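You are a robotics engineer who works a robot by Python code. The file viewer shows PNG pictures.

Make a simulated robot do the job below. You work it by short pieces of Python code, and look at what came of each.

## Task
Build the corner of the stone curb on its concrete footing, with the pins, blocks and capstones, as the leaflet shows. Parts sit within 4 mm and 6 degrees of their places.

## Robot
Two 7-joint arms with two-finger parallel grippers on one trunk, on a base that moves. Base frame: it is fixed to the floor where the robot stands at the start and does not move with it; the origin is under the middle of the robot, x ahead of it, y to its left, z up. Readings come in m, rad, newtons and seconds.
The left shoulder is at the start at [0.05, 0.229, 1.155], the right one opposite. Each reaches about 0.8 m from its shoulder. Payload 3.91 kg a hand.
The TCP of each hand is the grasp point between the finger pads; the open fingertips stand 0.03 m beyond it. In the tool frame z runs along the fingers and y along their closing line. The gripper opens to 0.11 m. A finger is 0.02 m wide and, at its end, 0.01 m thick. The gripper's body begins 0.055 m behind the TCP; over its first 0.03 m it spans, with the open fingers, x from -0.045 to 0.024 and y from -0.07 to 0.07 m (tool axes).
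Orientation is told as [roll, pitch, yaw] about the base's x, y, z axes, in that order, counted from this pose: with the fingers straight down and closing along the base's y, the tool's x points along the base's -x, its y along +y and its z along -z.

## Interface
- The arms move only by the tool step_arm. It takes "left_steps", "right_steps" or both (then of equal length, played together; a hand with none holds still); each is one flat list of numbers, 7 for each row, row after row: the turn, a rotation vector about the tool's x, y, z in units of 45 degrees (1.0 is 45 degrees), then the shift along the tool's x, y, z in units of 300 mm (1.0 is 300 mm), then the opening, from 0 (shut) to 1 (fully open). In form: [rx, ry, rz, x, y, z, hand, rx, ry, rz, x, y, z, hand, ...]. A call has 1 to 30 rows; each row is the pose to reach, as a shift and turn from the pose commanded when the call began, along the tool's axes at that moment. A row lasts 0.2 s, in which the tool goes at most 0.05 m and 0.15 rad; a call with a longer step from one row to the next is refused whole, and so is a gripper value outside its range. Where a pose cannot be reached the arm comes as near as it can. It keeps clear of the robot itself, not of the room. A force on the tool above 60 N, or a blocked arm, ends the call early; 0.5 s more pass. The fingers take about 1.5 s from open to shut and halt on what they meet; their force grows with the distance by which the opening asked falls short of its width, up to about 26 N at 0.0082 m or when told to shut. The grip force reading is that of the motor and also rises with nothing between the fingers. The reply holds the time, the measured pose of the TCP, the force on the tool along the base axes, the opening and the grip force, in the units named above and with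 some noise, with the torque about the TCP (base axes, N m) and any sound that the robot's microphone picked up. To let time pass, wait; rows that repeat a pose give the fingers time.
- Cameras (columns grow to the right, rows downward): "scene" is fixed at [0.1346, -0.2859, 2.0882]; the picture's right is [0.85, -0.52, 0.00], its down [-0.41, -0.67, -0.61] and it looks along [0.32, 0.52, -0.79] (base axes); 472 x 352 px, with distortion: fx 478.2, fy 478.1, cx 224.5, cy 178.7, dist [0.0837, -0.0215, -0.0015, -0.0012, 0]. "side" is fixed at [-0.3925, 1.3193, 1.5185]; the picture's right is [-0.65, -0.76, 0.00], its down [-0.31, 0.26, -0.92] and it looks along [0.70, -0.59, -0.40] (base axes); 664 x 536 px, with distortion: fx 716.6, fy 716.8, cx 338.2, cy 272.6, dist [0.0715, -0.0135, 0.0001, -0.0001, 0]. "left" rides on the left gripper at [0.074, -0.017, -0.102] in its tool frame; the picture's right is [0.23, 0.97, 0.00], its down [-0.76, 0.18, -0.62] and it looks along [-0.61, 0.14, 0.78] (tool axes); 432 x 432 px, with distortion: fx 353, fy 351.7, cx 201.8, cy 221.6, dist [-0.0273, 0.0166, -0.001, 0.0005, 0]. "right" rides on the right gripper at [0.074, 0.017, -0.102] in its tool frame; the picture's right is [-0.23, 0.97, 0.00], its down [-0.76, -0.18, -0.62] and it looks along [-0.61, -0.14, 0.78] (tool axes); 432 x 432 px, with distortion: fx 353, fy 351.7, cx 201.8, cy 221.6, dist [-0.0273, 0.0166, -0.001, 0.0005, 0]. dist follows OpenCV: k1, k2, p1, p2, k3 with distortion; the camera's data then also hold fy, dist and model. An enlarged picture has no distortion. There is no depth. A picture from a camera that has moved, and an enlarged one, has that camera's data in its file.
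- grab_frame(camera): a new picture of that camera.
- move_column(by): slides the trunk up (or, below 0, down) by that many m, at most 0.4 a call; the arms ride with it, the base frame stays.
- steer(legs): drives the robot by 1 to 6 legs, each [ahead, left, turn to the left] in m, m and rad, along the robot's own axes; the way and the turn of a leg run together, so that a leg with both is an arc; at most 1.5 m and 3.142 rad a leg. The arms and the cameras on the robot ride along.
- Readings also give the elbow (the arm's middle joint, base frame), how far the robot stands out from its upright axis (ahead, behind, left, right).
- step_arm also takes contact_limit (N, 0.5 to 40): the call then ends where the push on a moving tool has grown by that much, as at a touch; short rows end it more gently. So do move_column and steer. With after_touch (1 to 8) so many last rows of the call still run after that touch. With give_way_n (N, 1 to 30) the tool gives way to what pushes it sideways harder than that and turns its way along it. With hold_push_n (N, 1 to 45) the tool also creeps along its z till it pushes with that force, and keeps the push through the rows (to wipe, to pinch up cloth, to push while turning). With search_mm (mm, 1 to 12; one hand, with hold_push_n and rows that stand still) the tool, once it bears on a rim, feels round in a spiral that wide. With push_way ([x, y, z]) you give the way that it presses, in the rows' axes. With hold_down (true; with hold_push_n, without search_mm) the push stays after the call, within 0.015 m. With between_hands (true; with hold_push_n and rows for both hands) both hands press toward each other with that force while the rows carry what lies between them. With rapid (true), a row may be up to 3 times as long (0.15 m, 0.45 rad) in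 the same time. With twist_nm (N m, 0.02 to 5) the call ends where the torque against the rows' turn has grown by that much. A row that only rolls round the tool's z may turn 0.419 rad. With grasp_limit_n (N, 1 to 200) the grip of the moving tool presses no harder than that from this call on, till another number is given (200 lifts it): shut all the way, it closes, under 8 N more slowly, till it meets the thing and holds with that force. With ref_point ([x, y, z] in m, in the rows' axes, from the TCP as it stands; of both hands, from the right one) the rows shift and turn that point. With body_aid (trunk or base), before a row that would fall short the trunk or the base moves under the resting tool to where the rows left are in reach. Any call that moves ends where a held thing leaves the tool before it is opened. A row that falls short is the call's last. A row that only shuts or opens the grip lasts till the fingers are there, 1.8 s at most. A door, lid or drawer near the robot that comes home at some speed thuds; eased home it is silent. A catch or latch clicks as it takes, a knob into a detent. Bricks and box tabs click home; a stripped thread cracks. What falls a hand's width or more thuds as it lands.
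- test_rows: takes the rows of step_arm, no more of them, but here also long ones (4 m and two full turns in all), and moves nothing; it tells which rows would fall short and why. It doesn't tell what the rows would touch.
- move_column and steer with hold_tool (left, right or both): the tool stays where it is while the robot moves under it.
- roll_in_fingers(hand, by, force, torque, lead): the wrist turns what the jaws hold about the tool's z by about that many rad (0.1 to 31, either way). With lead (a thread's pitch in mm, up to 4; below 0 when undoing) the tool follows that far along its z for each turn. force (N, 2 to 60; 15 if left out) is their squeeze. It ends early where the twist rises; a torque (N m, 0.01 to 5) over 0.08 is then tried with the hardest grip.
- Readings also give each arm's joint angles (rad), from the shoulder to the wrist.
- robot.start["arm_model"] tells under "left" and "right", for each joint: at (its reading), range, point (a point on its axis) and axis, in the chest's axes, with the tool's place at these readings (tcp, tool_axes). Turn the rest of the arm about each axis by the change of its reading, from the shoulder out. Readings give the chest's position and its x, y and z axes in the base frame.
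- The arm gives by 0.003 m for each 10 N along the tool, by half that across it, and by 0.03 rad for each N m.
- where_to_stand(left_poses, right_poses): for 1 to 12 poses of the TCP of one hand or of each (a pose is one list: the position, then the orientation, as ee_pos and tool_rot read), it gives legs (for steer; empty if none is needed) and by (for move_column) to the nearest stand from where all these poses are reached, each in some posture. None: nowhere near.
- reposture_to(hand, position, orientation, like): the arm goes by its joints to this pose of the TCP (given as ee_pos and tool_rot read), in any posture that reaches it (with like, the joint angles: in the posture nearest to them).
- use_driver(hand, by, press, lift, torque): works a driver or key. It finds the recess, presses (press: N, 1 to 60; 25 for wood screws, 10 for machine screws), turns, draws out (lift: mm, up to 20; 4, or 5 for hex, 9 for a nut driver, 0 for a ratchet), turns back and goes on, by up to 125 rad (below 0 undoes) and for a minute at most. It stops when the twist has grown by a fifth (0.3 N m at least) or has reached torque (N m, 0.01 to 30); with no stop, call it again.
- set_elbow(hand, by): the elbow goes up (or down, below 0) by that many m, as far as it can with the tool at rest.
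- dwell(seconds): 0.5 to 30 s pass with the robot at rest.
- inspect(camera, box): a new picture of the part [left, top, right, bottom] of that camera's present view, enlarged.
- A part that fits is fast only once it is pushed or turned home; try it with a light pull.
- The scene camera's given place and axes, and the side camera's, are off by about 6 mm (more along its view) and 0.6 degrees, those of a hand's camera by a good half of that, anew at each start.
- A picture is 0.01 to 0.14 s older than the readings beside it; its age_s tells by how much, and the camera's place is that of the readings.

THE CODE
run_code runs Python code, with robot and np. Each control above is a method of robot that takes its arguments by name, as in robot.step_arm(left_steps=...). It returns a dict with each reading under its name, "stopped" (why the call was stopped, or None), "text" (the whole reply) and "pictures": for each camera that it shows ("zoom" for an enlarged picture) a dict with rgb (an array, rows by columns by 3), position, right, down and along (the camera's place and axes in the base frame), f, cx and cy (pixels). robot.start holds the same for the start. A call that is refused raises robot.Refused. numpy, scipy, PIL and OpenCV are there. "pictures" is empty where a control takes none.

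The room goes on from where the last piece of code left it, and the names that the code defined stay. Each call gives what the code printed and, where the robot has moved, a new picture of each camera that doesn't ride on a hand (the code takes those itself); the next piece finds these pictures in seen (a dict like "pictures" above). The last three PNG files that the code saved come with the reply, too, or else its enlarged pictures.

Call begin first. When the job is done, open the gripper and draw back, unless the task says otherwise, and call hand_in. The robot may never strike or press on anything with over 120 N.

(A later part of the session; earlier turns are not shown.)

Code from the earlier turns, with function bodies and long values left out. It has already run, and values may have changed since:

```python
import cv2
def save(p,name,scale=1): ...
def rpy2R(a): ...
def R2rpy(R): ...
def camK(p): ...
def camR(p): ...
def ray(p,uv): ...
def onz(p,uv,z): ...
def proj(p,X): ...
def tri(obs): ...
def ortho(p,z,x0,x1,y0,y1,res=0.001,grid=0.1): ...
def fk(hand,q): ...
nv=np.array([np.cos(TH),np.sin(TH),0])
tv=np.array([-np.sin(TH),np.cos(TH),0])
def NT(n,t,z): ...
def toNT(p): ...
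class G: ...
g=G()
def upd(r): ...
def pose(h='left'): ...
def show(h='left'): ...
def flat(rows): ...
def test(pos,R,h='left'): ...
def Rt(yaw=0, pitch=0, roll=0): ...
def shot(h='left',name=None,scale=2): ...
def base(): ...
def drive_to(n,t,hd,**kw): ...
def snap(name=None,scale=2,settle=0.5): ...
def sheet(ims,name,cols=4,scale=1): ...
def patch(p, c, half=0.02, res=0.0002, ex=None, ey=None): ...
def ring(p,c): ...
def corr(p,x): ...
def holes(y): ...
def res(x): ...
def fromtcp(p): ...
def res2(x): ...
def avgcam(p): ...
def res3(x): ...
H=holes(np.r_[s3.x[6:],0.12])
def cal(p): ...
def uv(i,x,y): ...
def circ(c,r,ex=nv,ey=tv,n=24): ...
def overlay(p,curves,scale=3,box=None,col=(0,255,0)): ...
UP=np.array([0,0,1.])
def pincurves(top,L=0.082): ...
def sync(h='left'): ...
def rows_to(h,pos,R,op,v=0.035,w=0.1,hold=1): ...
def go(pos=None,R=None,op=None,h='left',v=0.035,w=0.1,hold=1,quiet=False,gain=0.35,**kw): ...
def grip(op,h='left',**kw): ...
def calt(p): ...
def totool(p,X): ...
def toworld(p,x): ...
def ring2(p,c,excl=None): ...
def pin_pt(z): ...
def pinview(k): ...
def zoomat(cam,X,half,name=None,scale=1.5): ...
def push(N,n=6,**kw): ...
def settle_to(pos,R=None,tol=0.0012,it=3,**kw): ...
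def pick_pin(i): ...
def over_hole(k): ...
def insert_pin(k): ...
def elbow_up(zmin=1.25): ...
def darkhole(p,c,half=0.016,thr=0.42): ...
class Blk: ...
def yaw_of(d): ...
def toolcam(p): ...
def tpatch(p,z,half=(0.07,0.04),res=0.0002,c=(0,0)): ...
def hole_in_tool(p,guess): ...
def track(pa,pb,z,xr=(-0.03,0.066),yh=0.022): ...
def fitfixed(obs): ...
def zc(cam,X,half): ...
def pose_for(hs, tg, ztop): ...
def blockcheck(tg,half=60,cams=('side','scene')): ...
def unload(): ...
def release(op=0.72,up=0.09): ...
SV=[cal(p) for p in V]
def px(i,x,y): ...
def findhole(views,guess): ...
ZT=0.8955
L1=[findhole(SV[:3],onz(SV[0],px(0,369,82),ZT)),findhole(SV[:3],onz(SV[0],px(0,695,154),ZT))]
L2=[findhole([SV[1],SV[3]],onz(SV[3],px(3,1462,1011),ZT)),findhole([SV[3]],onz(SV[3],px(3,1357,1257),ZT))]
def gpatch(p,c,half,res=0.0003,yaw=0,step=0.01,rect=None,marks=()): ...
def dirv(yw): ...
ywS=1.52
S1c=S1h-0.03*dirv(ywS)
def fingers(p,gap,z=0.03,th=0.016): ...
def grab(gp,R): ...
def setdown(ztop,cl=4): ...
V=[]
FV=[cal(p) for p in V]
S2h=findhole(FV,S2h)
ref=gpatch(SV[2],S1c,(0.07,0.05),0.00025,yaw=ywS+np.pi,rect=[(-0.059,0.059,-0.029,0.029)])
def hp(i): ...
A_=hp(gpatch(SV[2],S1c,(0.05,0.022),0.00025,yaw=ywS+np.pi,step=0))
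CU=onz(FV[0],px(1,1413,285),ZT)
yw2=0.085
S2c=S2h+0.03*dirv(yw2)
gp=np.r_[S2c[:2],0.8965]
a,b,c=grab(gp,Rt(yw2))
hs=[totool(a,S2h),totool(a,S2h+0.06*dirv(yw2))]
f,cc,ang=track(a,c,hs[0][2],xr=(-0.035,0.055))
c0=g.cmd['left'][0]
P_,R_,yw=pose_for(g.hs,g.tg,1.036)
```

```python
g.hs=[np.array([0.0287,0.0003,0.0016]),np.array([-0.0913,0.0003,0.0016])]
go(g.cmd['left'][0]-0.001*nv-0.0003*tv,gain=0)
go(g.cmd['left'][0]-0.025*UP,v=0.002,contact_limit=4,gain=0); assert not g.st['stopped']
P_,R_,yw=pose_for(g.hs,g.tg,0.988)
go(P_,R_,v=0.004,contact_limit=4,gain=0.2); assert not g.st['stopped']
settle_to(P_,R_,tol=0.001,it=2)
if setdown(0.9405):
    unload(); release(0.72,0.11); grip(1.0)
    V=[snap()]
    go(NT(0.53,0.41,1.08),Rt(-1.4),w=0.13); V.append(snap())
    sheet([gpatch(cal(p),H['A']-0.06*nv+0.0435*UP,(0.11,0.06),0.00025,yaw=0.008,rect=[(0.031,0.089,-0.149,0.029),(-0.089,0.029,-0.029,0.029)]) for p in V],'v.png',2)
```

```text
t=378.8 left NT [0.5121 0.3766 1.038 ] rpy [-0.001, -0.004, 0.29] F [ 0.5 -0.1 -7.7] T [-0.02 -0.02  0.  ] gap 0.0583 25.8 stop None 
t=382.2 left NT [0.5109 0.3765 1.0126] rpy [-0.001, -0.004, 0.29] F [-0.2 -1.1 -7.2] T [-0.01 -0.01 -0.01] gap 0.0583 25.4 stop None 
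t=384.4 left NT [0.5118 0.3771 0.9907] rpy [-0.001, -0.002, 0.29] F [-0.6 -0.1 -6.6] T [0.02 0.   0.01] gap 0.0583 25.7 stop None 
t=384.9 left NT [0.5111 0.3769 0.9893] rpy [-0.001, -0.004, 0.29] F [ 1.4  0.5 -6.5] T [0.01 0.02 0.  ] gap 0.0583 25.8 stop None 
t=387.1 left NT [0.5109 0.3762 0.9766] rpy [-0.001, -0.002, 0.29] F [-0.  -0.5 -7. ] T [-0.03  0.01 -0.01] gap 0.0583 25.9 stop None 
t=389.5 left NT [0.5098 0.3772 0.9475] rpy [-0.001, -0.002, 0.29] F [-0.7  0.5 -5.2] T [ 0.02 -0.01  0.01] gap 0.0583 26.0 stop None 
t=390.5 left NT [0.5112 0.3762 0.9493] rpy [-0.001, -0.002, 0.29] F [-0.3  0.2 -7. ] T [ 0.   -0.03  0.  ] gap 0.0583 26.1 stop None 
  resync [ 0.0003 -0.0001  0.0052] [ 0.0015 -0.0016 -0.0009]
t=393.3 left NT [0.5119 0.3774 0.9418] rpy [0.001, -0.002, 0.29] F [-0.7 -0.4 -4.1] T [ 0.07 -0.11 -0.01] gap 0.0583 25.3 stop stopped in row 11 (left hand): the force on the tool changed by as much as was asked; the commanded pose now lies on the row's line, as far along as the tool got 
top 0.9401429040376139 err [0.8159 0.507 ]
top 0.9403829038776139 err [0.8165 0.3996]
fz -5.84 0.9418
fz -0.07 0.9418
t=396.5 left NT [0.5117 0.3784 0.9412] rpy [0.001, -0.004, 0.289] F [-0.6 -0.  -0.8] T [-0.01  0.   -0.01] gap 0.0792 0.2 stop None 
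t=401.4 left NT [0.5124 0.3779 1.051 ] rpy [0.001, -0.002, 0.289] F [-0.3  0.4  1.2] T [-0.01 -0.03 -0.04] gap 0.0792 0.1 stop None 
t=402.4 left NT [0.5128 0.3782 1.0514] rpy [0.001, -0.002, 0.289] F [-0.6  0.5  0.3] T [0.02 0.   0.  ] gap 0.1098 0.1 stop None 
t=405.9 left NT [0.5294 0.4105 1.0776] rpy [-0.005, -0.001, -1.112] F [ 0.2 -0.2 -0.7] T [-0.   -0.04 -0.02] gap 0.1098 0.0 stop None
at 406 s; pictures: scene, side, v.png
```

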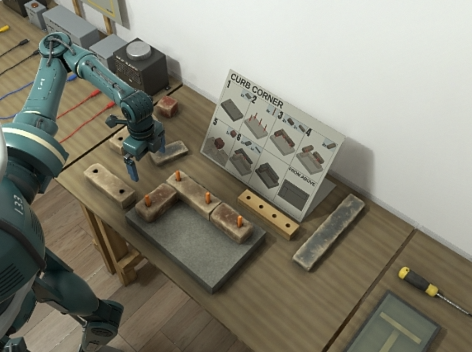

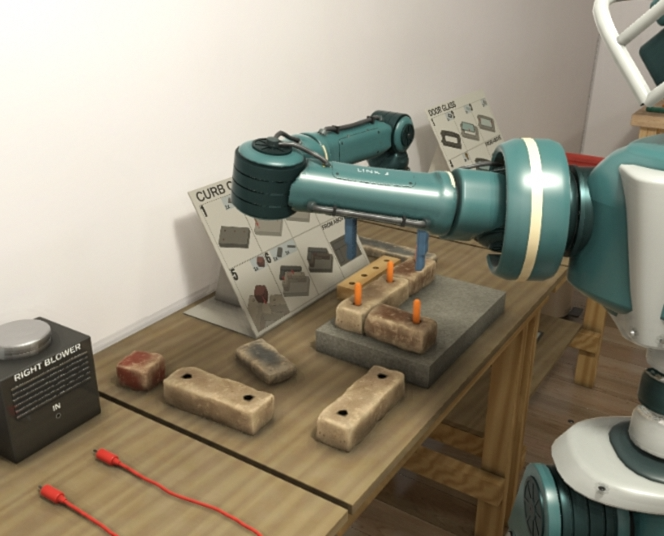

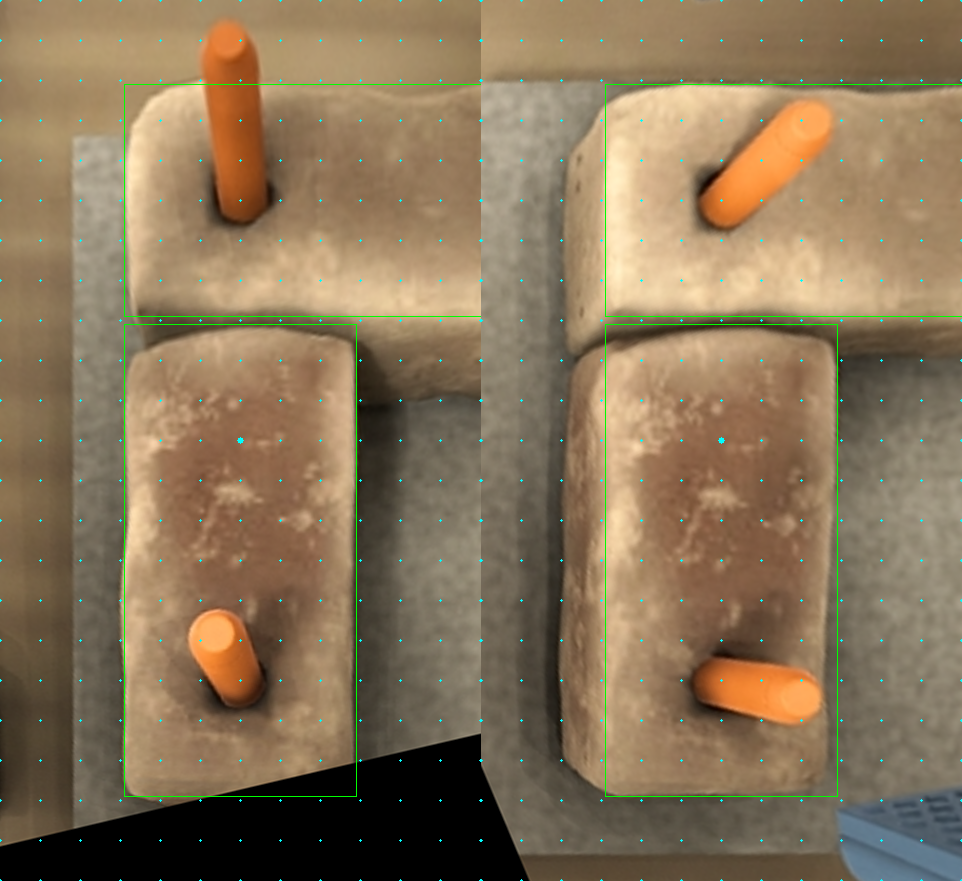

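```python
def pick_long(Lh,op=0.8):
    ax=(Lh[1]-Lh[0]);ax/=np.linalg.norm(ax); yw=yaw_of(ax); gp=(Lh[0]+Lh[1])/2-0.005*ax; gp[2]=0.8955
    tx=test(gp+0.16*UP,Rt(yw)); assert 'every' in tx,tx
    go(gp+0.16*UP,Rt(yw),op=op,w=0.13)
    tx=test(gp,Rt(yw)); assert 'every' in tx,tx
    go(gp+0.045*UP,Rt(yw),v=0.02); settle_to(gp+0.045*UP,Rt(yw),it=1)
    a,b,c=grab(gp,Rt(yw))
    hs=[totool(a,h) for h in Lh]; print(hs)
    hn=hole_in_tool(c,hs[0]); print(hn)
    f,cc,ang=track(a,c,hs[0][2]); h2=[f(h) for h in hs]; print(cc,ang,h2)
    d=h2[1]-h2[0]; d*=0.12/np.linalg.norm(d)
    g.hs=[hn[0],hn[0]+d]; print(g.hs)
    print(g.st['left_elbow'],g.st['left_joint angles'])
pick_long(L2)
```

```text
t=409.7 left NT [0.6725 0.6739 1.0552] rpy [-0.003, 0.004, 0.353] F [ 0.1 -0.4  0.8] T [-0.02 -0.02 -0.03] gap 0.088 0.0 stop None 
t=411.7 left NT [0.6723 0.6726 0.9393] rpy [-0.003, 0.004, 0.351] F [ 0.6 -0.2  0.7] T [-0.    0.03  0.06] gap 0.088 0.1 stop None 
t=412.3 left NT [0.6726 0.6747 0.9408] rpy [-0.003, 0.004, 0.351] F [0.3 0.  0.6] T [0.02 0.02 0.04] gap 0.088 0.1 stop None 
t=415.1 left NT [0.6716 0.6742 0.8951] rpy [0.0, -0.004, 0.345] F [-0.1 -0.3 -0.6] T [-0.01  0.01  0.01] gap 0.088 0.0 stop None 
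t=415.1 left NT [0.6716 0.6742 0.8951] rpy [0.0, -0.004, 0.345] F [-0.1 -0.3 -0.6] T [-0.01  0.01  0.01] gap 0.088 0.0 stop None 
t=416.8 left NT [0.6716 0.674  0.8953] rpy [-0.002, -0.004, 0.347] F [-2.2 -1.6 -0.6] T [-0.04 -0.02 -0.01] gap 0.0584 25.7 stop None 
t=417.3 left NT [0.6716 0.674  0.8953] rpy [-0.002, -0.004, 0.347] F [-2.3 -2.1 -0.3] T [ 0.01 -0.03  0.01] gap 0.0584 26.2 stop None 
t=419.0 left NT [0.6723 0.6755 0.9158] rpy [-0.002, 0.001, 0.347] F [ 0.3  0.5 -9.6] T [-0.02  0.08  0.  ] gap 0.0584 25.9 stop None 
t=420.0 left NT [0.6722 0.6755 0.9156] rpy [-0.002, 0.001, 0.347] F [  0.4  -0.1 -10.4] T [ 0.    0.04 -0.03] gap 0.0584 25.8 stop None 
[-0.32, 0.24, -10.06]
[array([ 0.0544, -0.0002, -0.0005]), array([-0.066 ,  0.0001, -0.    ])]
(array([ 0.0533,  0.0002, -0.0005]), np.float64(0.0070436518916195635))
0.9559125338359319 0.00033262232 [array([ 0.0545,  0.0003, -0.0005]), array([-0.0659,  0.0006, -0.    ])]
[array([ 0.0533,  0.0002, -0.0005]), array([-0.0667,  0.0005, -0.    ])]
[0.2229, 0.8657, 1.2925] [1.009, 2.14, -1.761, 1.726, 1.822, -0.88, 0.564]
at 420 s; pictures: scene, side, v.png
```

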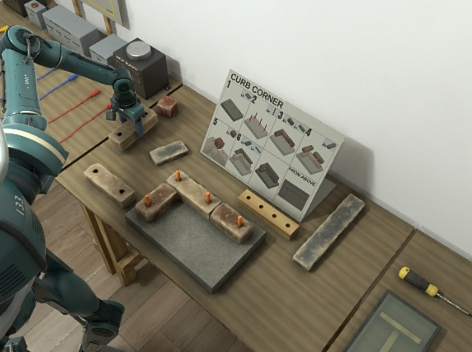

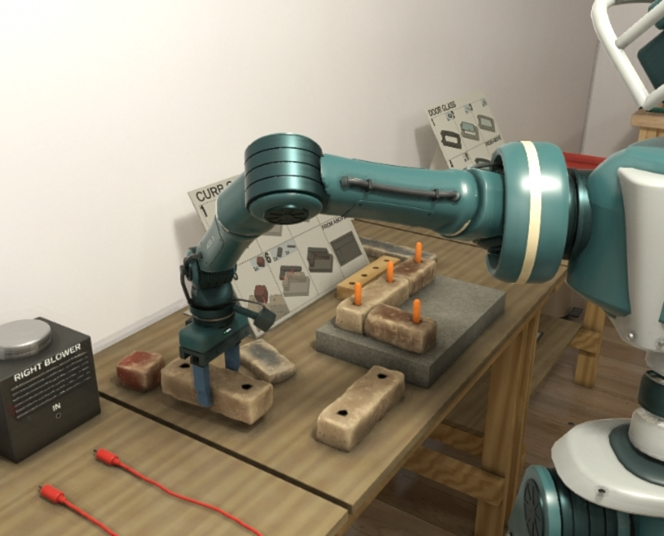

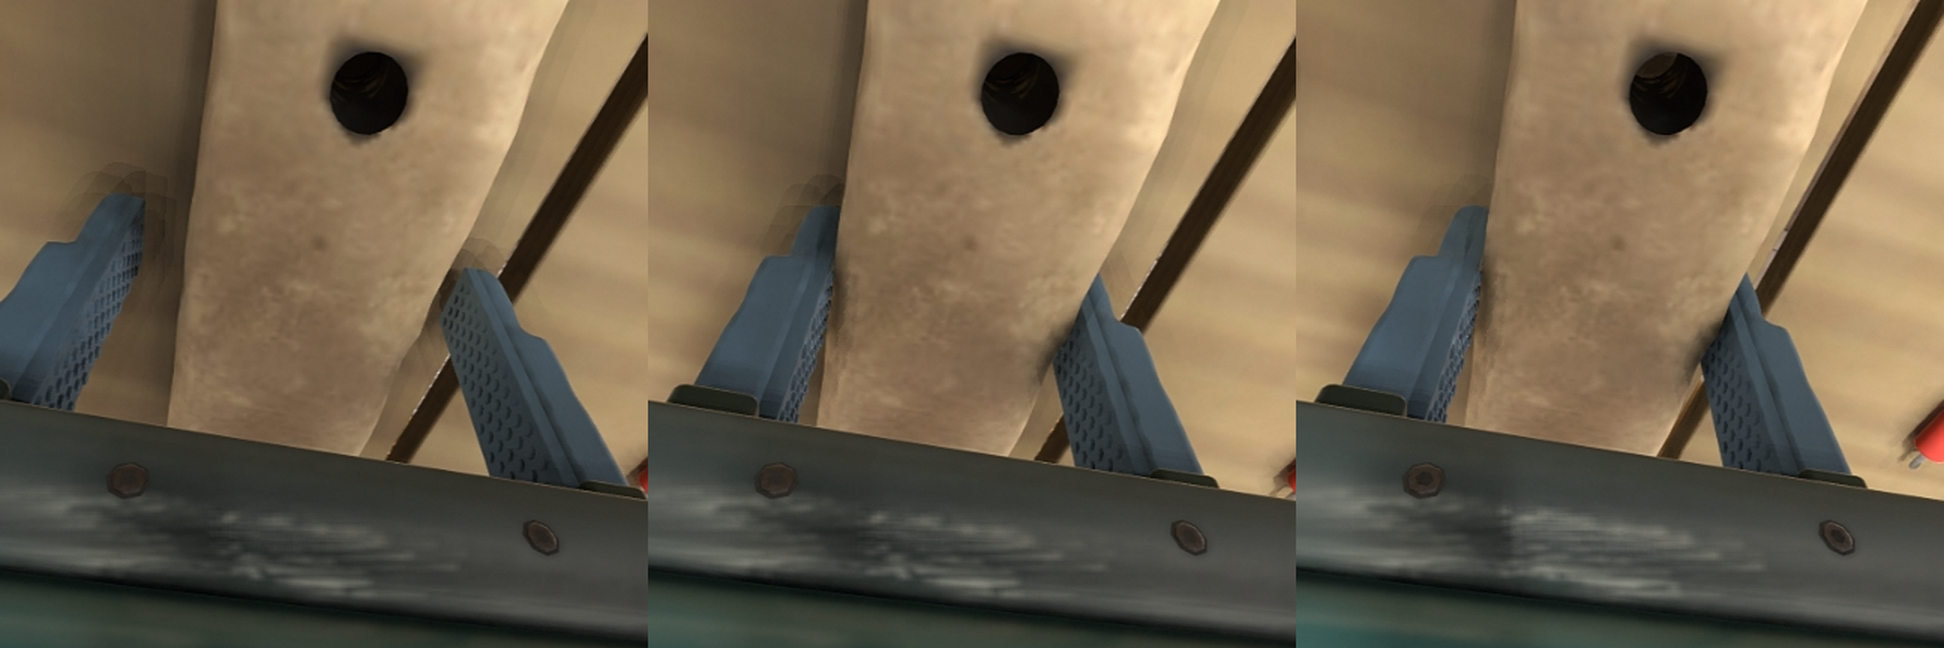

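```python
g.tg=[H['D'],H['A']]
def carry_hover():
    c0=g.cmd['left'][0]
    go(np.r_[c0[:2],1.075],v=0.02)
    P_,R_,yw=pose_for(g.hs,g.tg,1.075); tx=test(P_,R_); print(toNT(P_),yw,tx); assert 'every' in tx
    go(P_,R_,v=0.02,w=0.08)
    print(g.st['left_elbow'],g.st['left_joint angles'])
    P_,R_,yw=pose_for(g.hs,g.tg,1.036)
    go(P_,R_,v=0.01,contact_limit=5); settle_to(P_,R_,it=2)
    return blockcheck(g.tg)
p=carry_hover()
```

```text
t=422.4 left NT [0.6729 0.6752 1.0738] rpy [-0.002, 0.001, 0.347] F [  0.5   0.3 -10.3] T [-0.02  0.05 -0.01] gap 0.0584 26.0 stop None 
[0.5362 0.3771 1.0747] 0.0055042349089422515 every row is in reach
t=426.6 left NT [0.5378 0.3775 1.0757] rpy [0.001, 0.004, 0.288] F [ -0.2  -0.  -10.8] T [ 0.    0.05 -0.01] gap 0.0584 25.8 stop None 
[0.3454, 0.8073, 1.2486] [0.567, 1.679, -0.435, 2.283, 1.731, -1.613, 1.703]
t=428.7 left NT [0.5375 0.3762 1.0329] rpy [0.001, 0.005, 0.286] F [ -0.2   0.6 -10.5] T [0.01 0.07 0.04] gap 0.0584 25.8 stop None 
t=429.9 left NT [0.5363 0.3774 1.036 ] rpy [0.001, 0.005, 0.286] F [  0.9  -0.2 -10.4] T [ 0.    0.05 -0.02] gap 0.0584 25.9 stop None 
near hole in tool [ 0.0533  0.0002 -0.0005] 0.006907344795025699
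hole [0.4831 0.3774 1.0369] err mm [0.2141 0.4879]
hole [0.6031 0.3781 1.0358] err mm [0.2112 0.1879]
at 430 s; pictures: scene, side, z0.png, z1.png, c.png
```

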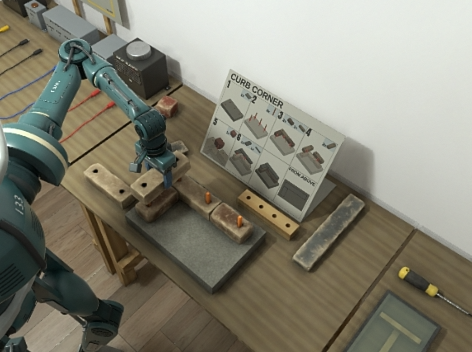

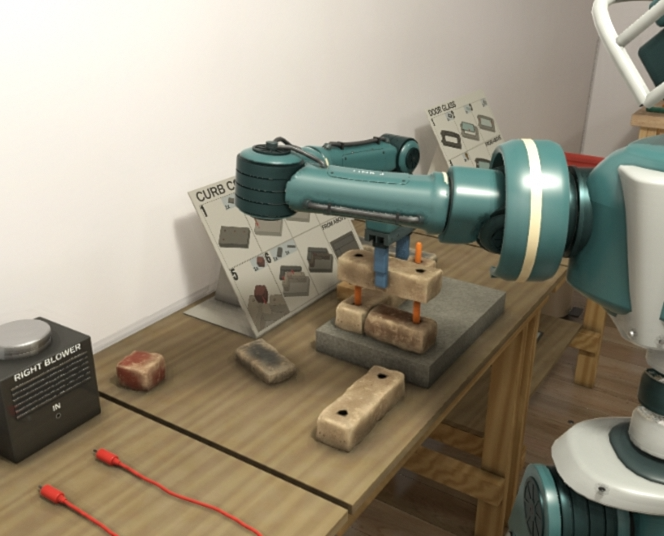

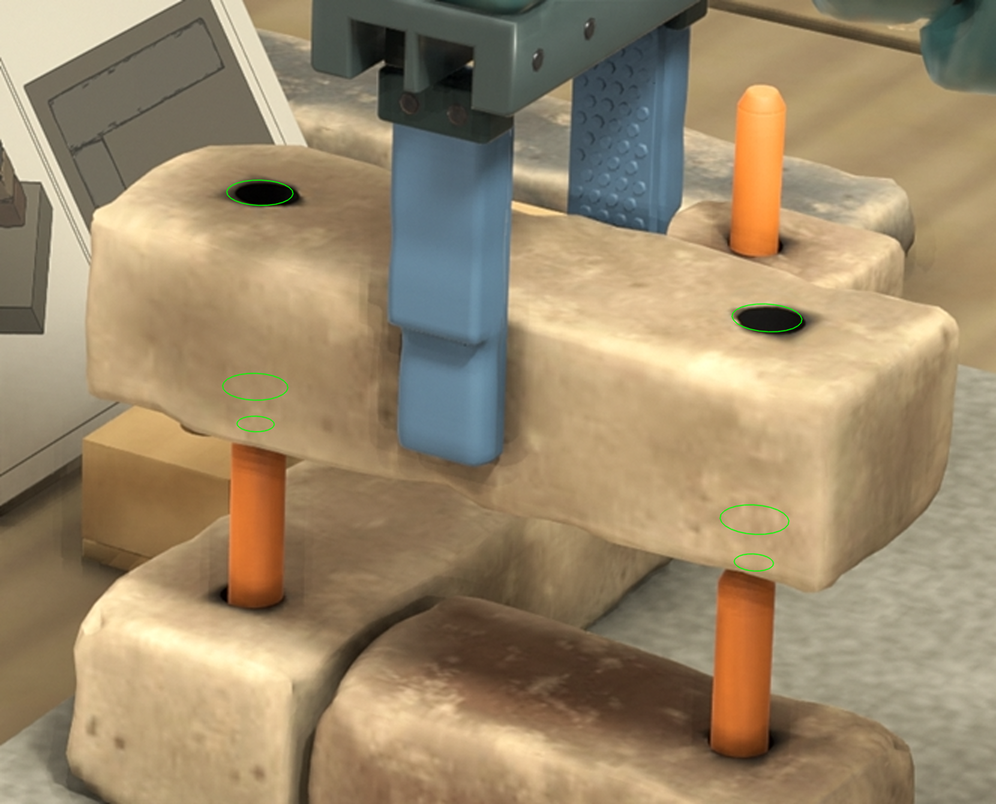

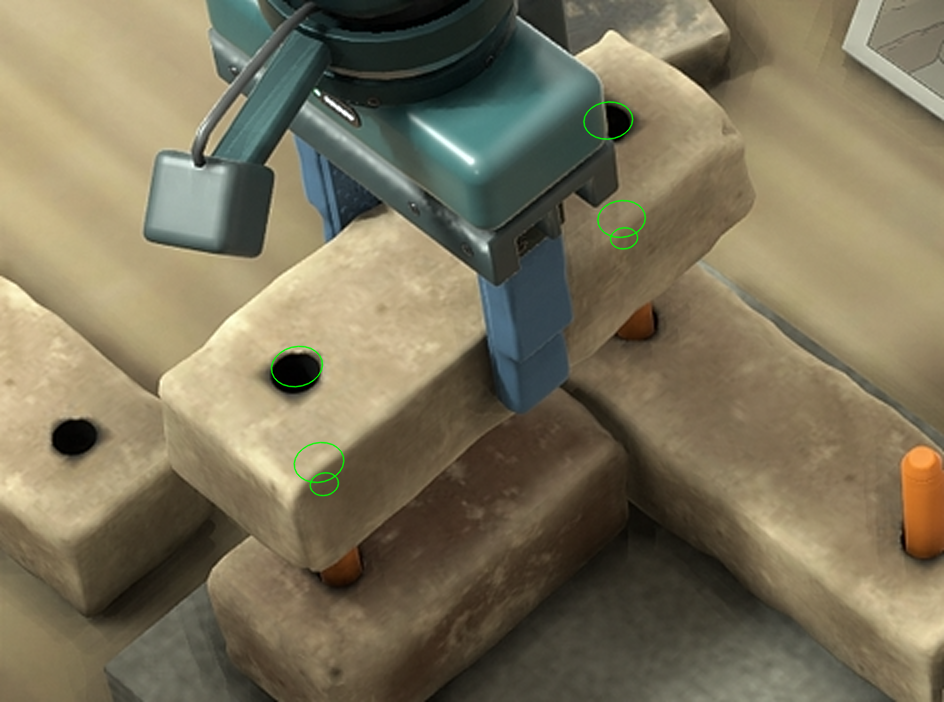

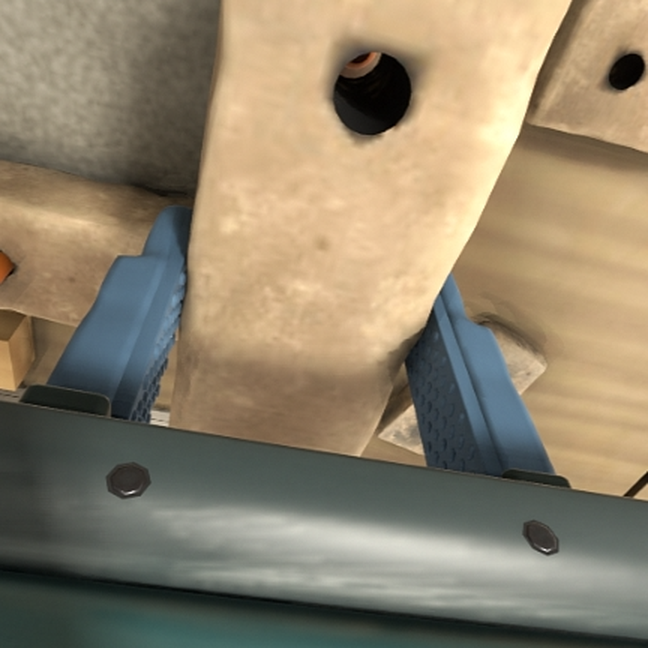

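```python
go(g.cmd['left'][0]+0.0004*nv-0.015*UP,v=0.002,contact_limit=4,gain=0); assert not g.st['stopped']
if setdown(0.9845):
    unload(); release(0.72,0.09); grip(1.0)
    V=[snap()]
    go(NT(0.53,0.41,1.10),Rt(-1.4),w=0.13); V.append(snap())
    sheet([gpatch(cal(p),H['A']-0.06*nv+0.0875*UP,(0.11,0.06),0.00025,yaw=0.008,rect=[(-0.089,0.089,-0.029,0.029)],marks=[H['A'],H['D']]) for p in V],'v.png',2)
```

```text
t=432.8 left NT [0.5372 0.3763 1.0206] rpy [0.003, 0.005, 0.286] F [ -0.4  -0.1 -10.1] T [-0.05  0.08  0.04] gap 0.0584 25.9 stop None 
t=435.0 left NT [0.5354 0.3757 1.0092] rpy [0.001, 0.005, 0.286] F [  0.4  -0.1 -11.3] T [-0.01  0.06 -0.03] gap 0.0584 26.2 stop None 
t=436.8 left NT [0.5358 0.3761 0.9908] rpy [0.003, 0.005, 0.286] F [-0.3  0.7 -9.9] T [-0.01  0.05  0.  ] gap 0.0584 25.5 stop None 
t=438.0 left NT [0.537  0.3779 0.9904] rpy [0.001, 0.005, 0.286] F [-0.3 -0.3 -8.9] T [ 0.01  0.05 -0.02] gap 0.0584 26.1 stop None 
  resync [-0.0003  0.0009  0.007 ] [ 0.001   0.0003 -0.0015]
t=440.3 left NT [0.5358 0.3779 0.9843] rpy [0.001, 0.0, 0.287] F [-1.7  0.2 -8.4] T [-0.06 -0.04  0.02] gap 0.0584 26.2 stop stopped in row 9 (left hand): the force on the tool changed by as much as was asked; the commanded pose now lies on the row's line, as far along as the tool got 
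top 0.9848178903012115 err [-0.3776  0.9181]
top 0.9843381804693427 err [-0.3772  0.7381]
fz -8.67 0.9851
fz -6.07 0.9851
fz -0.06 0.984
t=444.5 left NT [0.5345 0.3797 0.9842] rpy [0.002, 0.0, 0.287] F [0.2 0.8 0.5] T [0.02 0.   0.01] gap 0.0794 0.0 stop None 
t=448.8 left NT [0.5349 0.3781 1.0712] rpy [0.002, 0.0, 0.287] F [-0.   0.3  0.7] T [-0.01  0.01 -0.01] gap 0.0794 0.0 stop None 
t=449.8 left NT [0.5349 0.3781 1.0711] rpy [0.002, 0.0, 0.287] F [-0.4  0.2  0.3] T [ 0.   -0.03 -0.02] gap 0.1099 0.0 stop None 
t=453.3 left NT [0.5303 0.4096 1.099 ] rpy [0.005, -0.001, -1.117] F [0.8 0.6 0.2] T [-0.01 -0.01  0.01] gap 0.1099 0.0 stop None
at 454 s; pictures: scene, side, v.png
```

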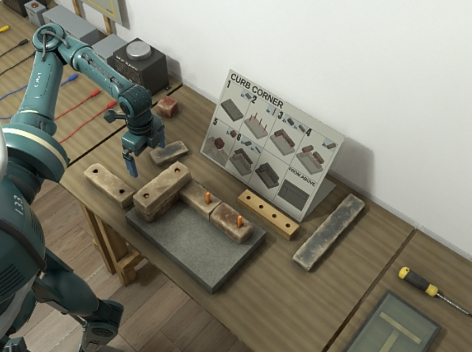

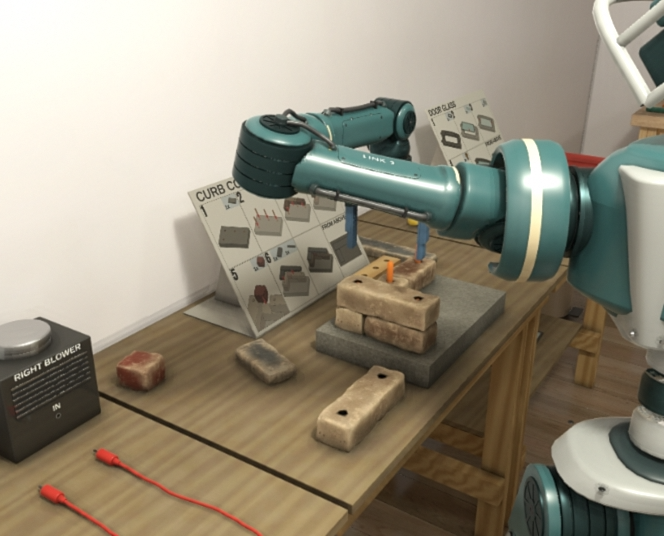

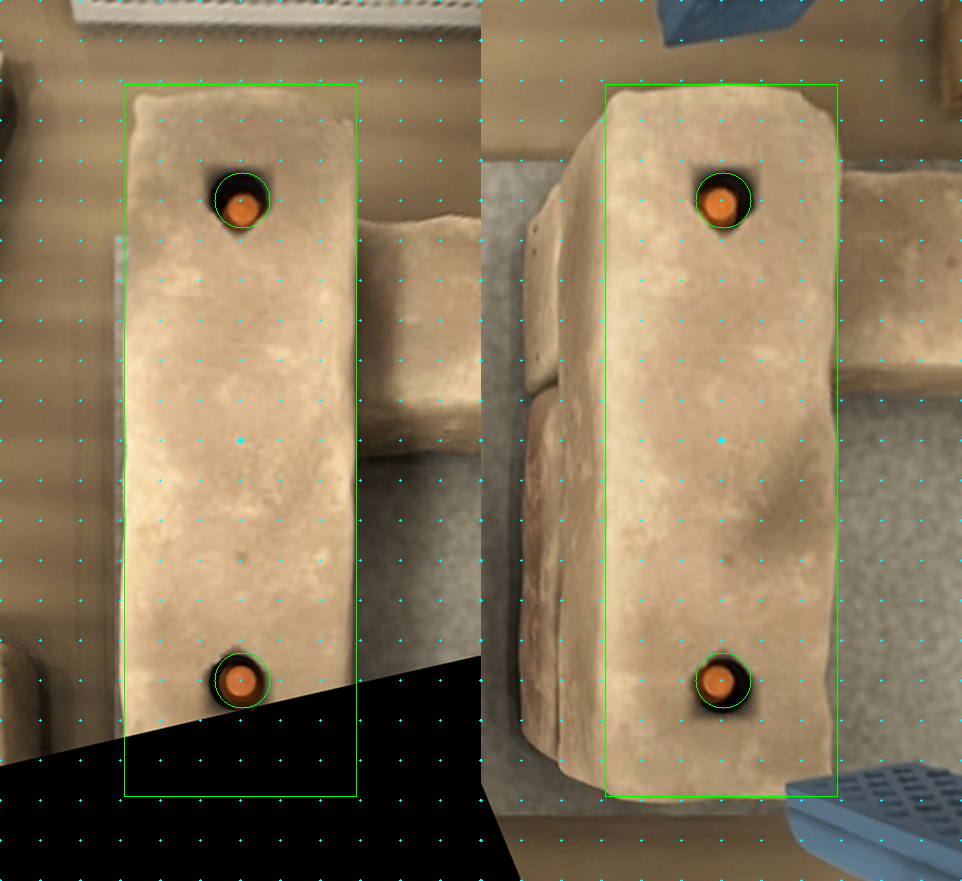

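```python
go(NT(0.60,0.52,1.10),Rt(-1.5))
r=drive_to(-0.03,0.39,base()[2]); sync(); sync('right')
print(r['left_elbow'],r['left_joint angles'])
pick_long(L1[::-1])
```

```text
t=455.5 left NT [0.5984 0.5211 1.0979] rpy [0.003, -0.005, -1.211] F [ 0.1  0.2 -0.1] T [0.02 0.   0.  ] gap 0.1099 0.0 stop None 
base NT [-0.033   0.3947  0.    ] -0.743 None [0.358, 0.295, 0.563, 0.583]
t=457.4 left NT [0.5012 0.4712 1.097 ] rpy [0.005, -0.004, -1.205] F [-0.3  0.6  0.3] T [-0.02 -0.    0.01] gap 0.1099 0.1 stop None 
[0.1209, 0.7794, 1.3384] [0.922, 2.258, -1.004, 2.185, 1.916, -1.372, -0.449]
t=459.2 left NT [0.4761 0.5674 1.0541] rpy [-0.004, 0.0, -1.259] F [ 0.5 -0.9 -0.2] T [-0.02 -0.03 -0.02] gap 0.0881 0.1 stop None 
t=461.1 left NT [0.4766 0.567  0.9395] rpy [-0.005, 0.0, -1.259] F [ 1.1  0.1 -0.1] T [0.03 0.02 0.02] gap 0.0881 0.0 stop None 
t=461.5 left NT [0.4756 0.5693 0.9425] rpy [-0.004, 0.0, -1.259] F [ 0.7 -0.6 -0.5] T [ 0.02 -0.03 -0.01] gap 0.0881 0.0 stop None 
t=464.5 left NT [0.4764 0.5647 0.8964] rpy [-0.004, 0.002, -1.259] F [ 0.2 -0.4  0.5] T [-0.02 -0.    0.02] gap 0.0881 0.0 stop None 
t=465.0 left NT [0.4749 0.5677 0.8953] rpy [0.004, -0.006, -1.268] F [-0.2  0.3 -0.8] T [-0.01  0.02  0.02] gap 0.0881 0.2 stop None 
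t=467.0 left NT [0.4752 0.5679 0.8954] rpy [0.003, -0.002, -1.267] F [1.4 0.6 0.5] T [-0.08  0.17 -0.01] gap 0.0587 25.4 stop None 
t=467.5 left NT [0.4752 0.5679 0.8954] rpy [0.003, -0.002, -1.265] F [ 0.3 -0.9 -0.6] T [0.06 0.18 0.  ] gap 0.0587 26.5 stop None 
t=469.3 left NT [0.4755 0.5699 0.9157] rpy [0.003, 0.0, -1.267] F [ -0.4   0.1 -10.3] T [ 0.03  0.01 -0.01] gap 0.0587 25.8 stop None 
t=470.3 left NT [0.4756 0.57   0.9156] rpy [0.003, -0.002, -1.267] F [ 0.3 -0.1 -9.6] T [0.07 0.04 0.03] gap 0.0587 25.7 stop None 
[0.2, 0.09, -10.12]
[array([ 0.0555,  0.0003, -0.0004]), array([-0.0652,  0.0012,  0.0003])]
(array([ 0.0534, -0.0001, -0.0004]), np.float64(0.0070216407230443085))
0.9272671377996006 0.0028712295 [array([ 0.0551,  0.0001, -0.0004]), array([-0.0656,  0.0006,  0.0003])]
[array([ 0.0534, -0.0001, -0.0004]), array([-0.0666,  0.0005,  0.0003])]
[0.106, 0.7958, 1.3034] [1.044, 2.272, -1.812, 2.171, 1.489, -0.846, -0.63]
at 470 s; pictures: scene, side, v.png
```

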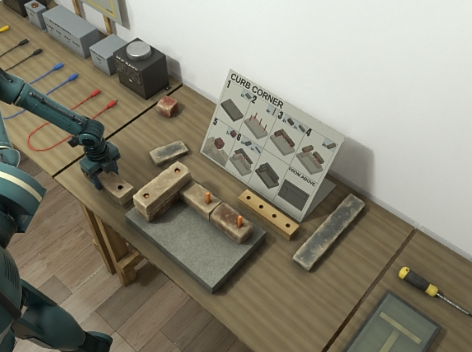

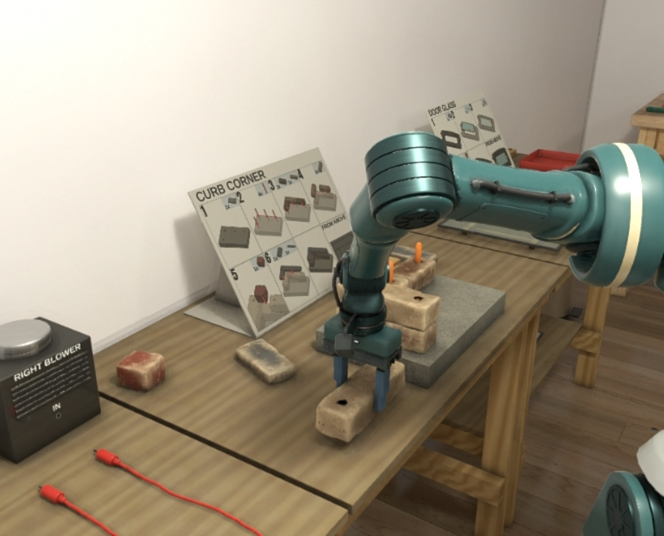

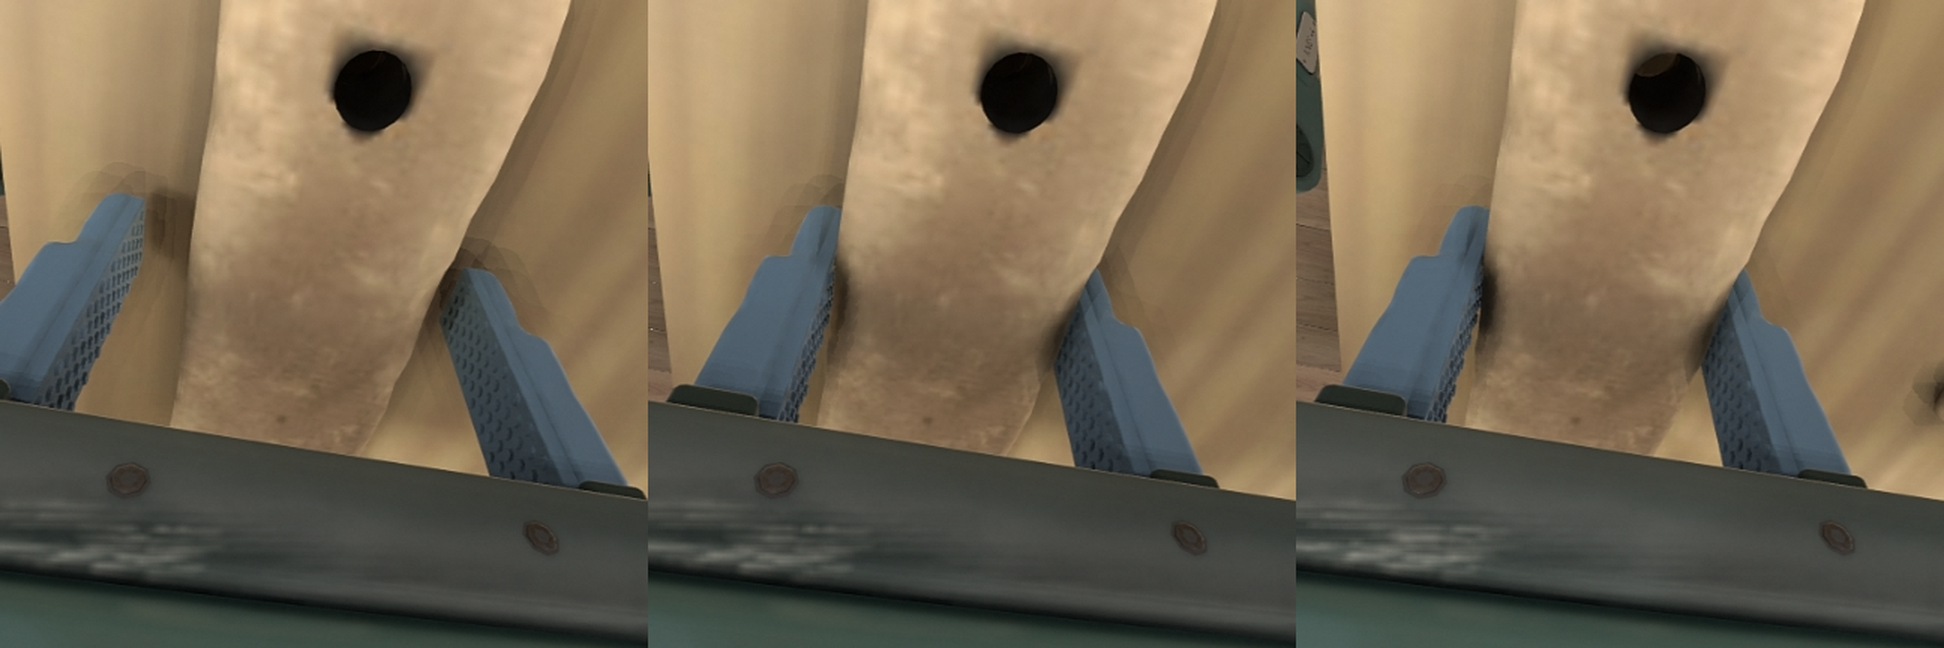

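```python
g.hs[1][1]=0.0003
g.tg=[H['B']-0.0004*tv,H['C']-0.0004*tv]
p=carry_hover()
```

```text
t=472.6 left NT [0.4734 0.57   1.0775] rpy [0.003, -0.002, -1.267] F [  0.1  -0.9 -10.1] T [ 0.06 -0.01  0.01] gap 0.0587 26.1 stop None 
[0.6042 0.2041 1.0749] -1.5659113025559668 every row is in reach
t=478.0 left NT [0.6046 0.2059 1.0754] rpy [-0.004, -0.003, -1.281] F [-0.7 -0.7 -9.4] T [ 0.04 -0.    0.01] gap 0.0587 25.9 stop None 
[0.3449, 0.5915, 1.1716] [1.185, 1.07, -0.846, 1.41, 1.321, -1.909, -0.302]
t=480.1 left NT [0.6027 0.2039 1.0353] rpy [-0.004, -0.003, -1.281] F [ 0.2 -0.1 -9.7] T [0.07 0.01 0.02] gap 0.0587 25.5 stop None 
t=480.6 left NT [0.6046 0.2043 1.0362] rpy [0.001, 0.008, -1.282] F [ 0.1 -0.9 -9.9] T [ 0.06  0.   -0.02] gap 0.0587 26.2 stop None 
near hole in tool [ 0.0534 -0.     -0.0004] 0.006862804423158434
hole [0.6042 0.2575 1.0374] err mm [ 0.3051 -0.0271]
hole [0.6052 0.1375 1.0357] err mm [ 0.4151 -0.0138]
at 481 s; pictures: scene, side, z0.png, z1.png, c.png
```

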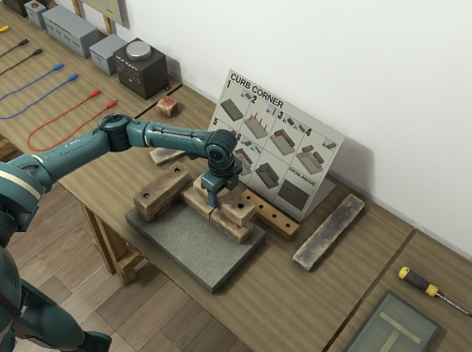

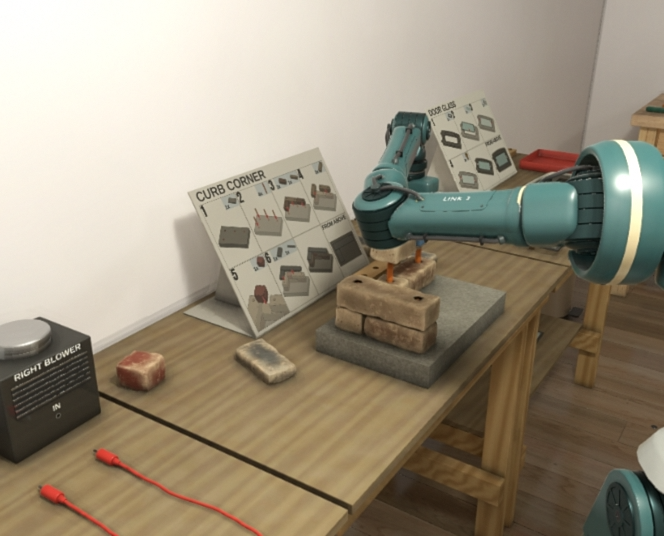

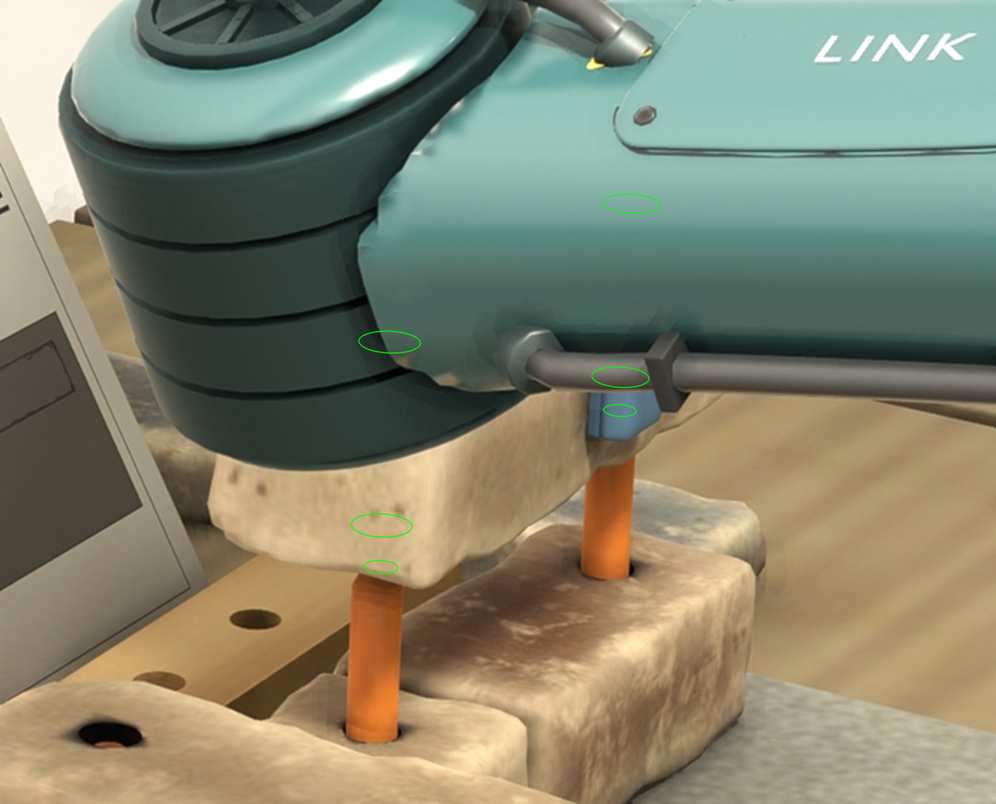

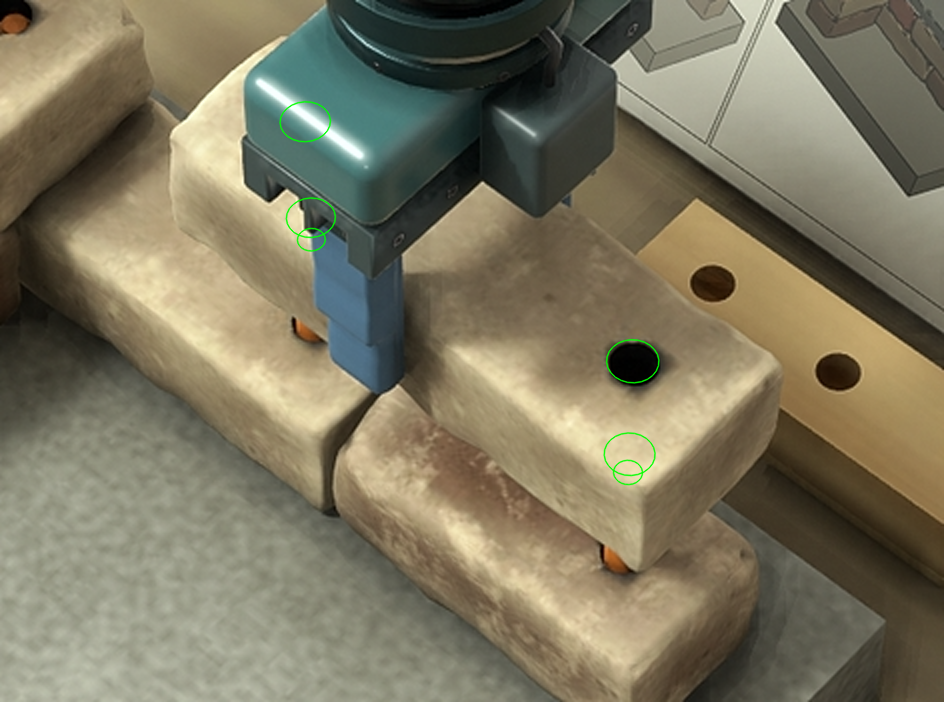

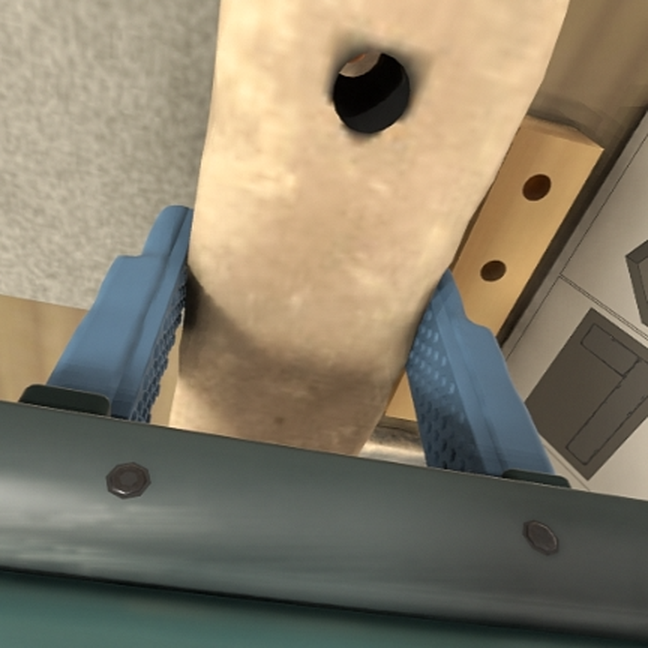

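```python
go(g.cmd['left'][0]+0.0007*nv-0.015*UP,v=0.002,contact_limit=4,gain=0); assert not g.st['stopped']
if setdown(0.9845):
    unload(); release(0.72,0.09); grip(1.0)
    V=[snap()]
    elbow_up(1.26)
    go(NT(0.60,0.36,1.09),Rt(-1.56),w=0.13); V.append(snap())
    go(NT(0.57,0.30,1.09),Rt(0),w=0.13); V.append(snap())
    sheet([gpatch(cal(p),H['B']+0.0875*UP,(0.06,0.16),0.00025,yaw=0.008,rect=[(-0.029,0.029,-0.149,0.029),(-0.149,0.029,0.091,0.149)],marks=[H['A'],H['B'],H['C']]) for p in V],'v.png',1)
```

```text
t=483.5 left NT [0.6054 0.2033 1.0213] rpy [0.001, 0.008, -1.282] F [ 0.2  0.1 -9.9] T [0.05 0.01 0.  ] gap 0.0587 26.1 stop None 
t=486.0 left NT [0.6048 0.2038 1.0083] rpy [0.005, 0.001, -1.285] F [ 0.6 -0.1 -9.9] T [ 0.03 -0.04 -0.01] gap 0.0587 25.9 stop None 
t=487.8 left NT [0.6051 0.2025 0.9888] rpy [0.005, 0.001, -1.285] F [ 0.2  0.4 -9.3] T [ 0.07  0.01 -0.01] gap 0.0587 26.3 stop None 
t=488.6 left NT [0.604  0.2046 0.9905] rpy [0.005, 0.001, -1.285] F [  0.3  -0.4 -10.1] T [ 0.08 -0.01  0.01] gap 0.0587 25.9 stop None 
  resync [-0.0004  0.0001  0.0075] [-0.001  -0.0003 -0.0011]
t=491.4 left NT [0.6032 0.2052 0.9869] rpy [0.0, -0.001, -1.284] F [-0.5  0.9 -7.8] T [-0.06 -0.04  0.  ] gap 0.0587 25.8 stop stopped in row 12 (left hand): the force on the tool changed by as much as was asked; the commanded pose now lies on the row's line, as far along as the tool got 
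top 0.9872784039998957 err [-0.9286  1.098 ]
top 0.9866749806344349 err [-1.0593  1.0991]
fz -7.64 0.9869
fz -3.59 0.9869
fz -0.29 0.9869
t=496.3 left NT [0.6046 0.2042 0.9861] rpy [0.0, -0.001, -1.284] F [-0.5  0.5 -0.3] T [0.02 0.02 0.06] gap 0.0794 0.0 stop None 
t=500.5 left NT [0.6047 0.2042 1.0722] rpy [0.0, -0.003, -1.284] F [0.5 1.1 0.7] T [ 0.    0.   -0.02] gap 0.0794 0.0 stop None 
t=501.4 left NT [0.6044 0.2039 1.0722] rpy [0.005, 0.004, -1.285] F [-0.2  0.1  0.5] T [0.   0.   0.02] gap 0.1101 0.2 stop None 
elbow [0.3449, 0.6067, 1.2547] [1.852, 1.14, -1.831, 1.412, 1.679, -1.587, -0.279] None
t=505.6 left NT [0.5987 0.3617 1.091 ] rpy [0.004, -0.003, -1.274] F [0.1 0.2 0.3] T [ 0.01 -0.01  0.02] gap 0.1101 0.0 stop None 
t=509.2 left NT [0.5687 0.2987 1.0916] rpy [-0.005, 0.006, 0.283] F [0.2 0.7 0.3] T [-0.04  0.    0.  ] gap 0.1101 0.1 stop None
at 510 s; pictures: scene, side, v.png
```

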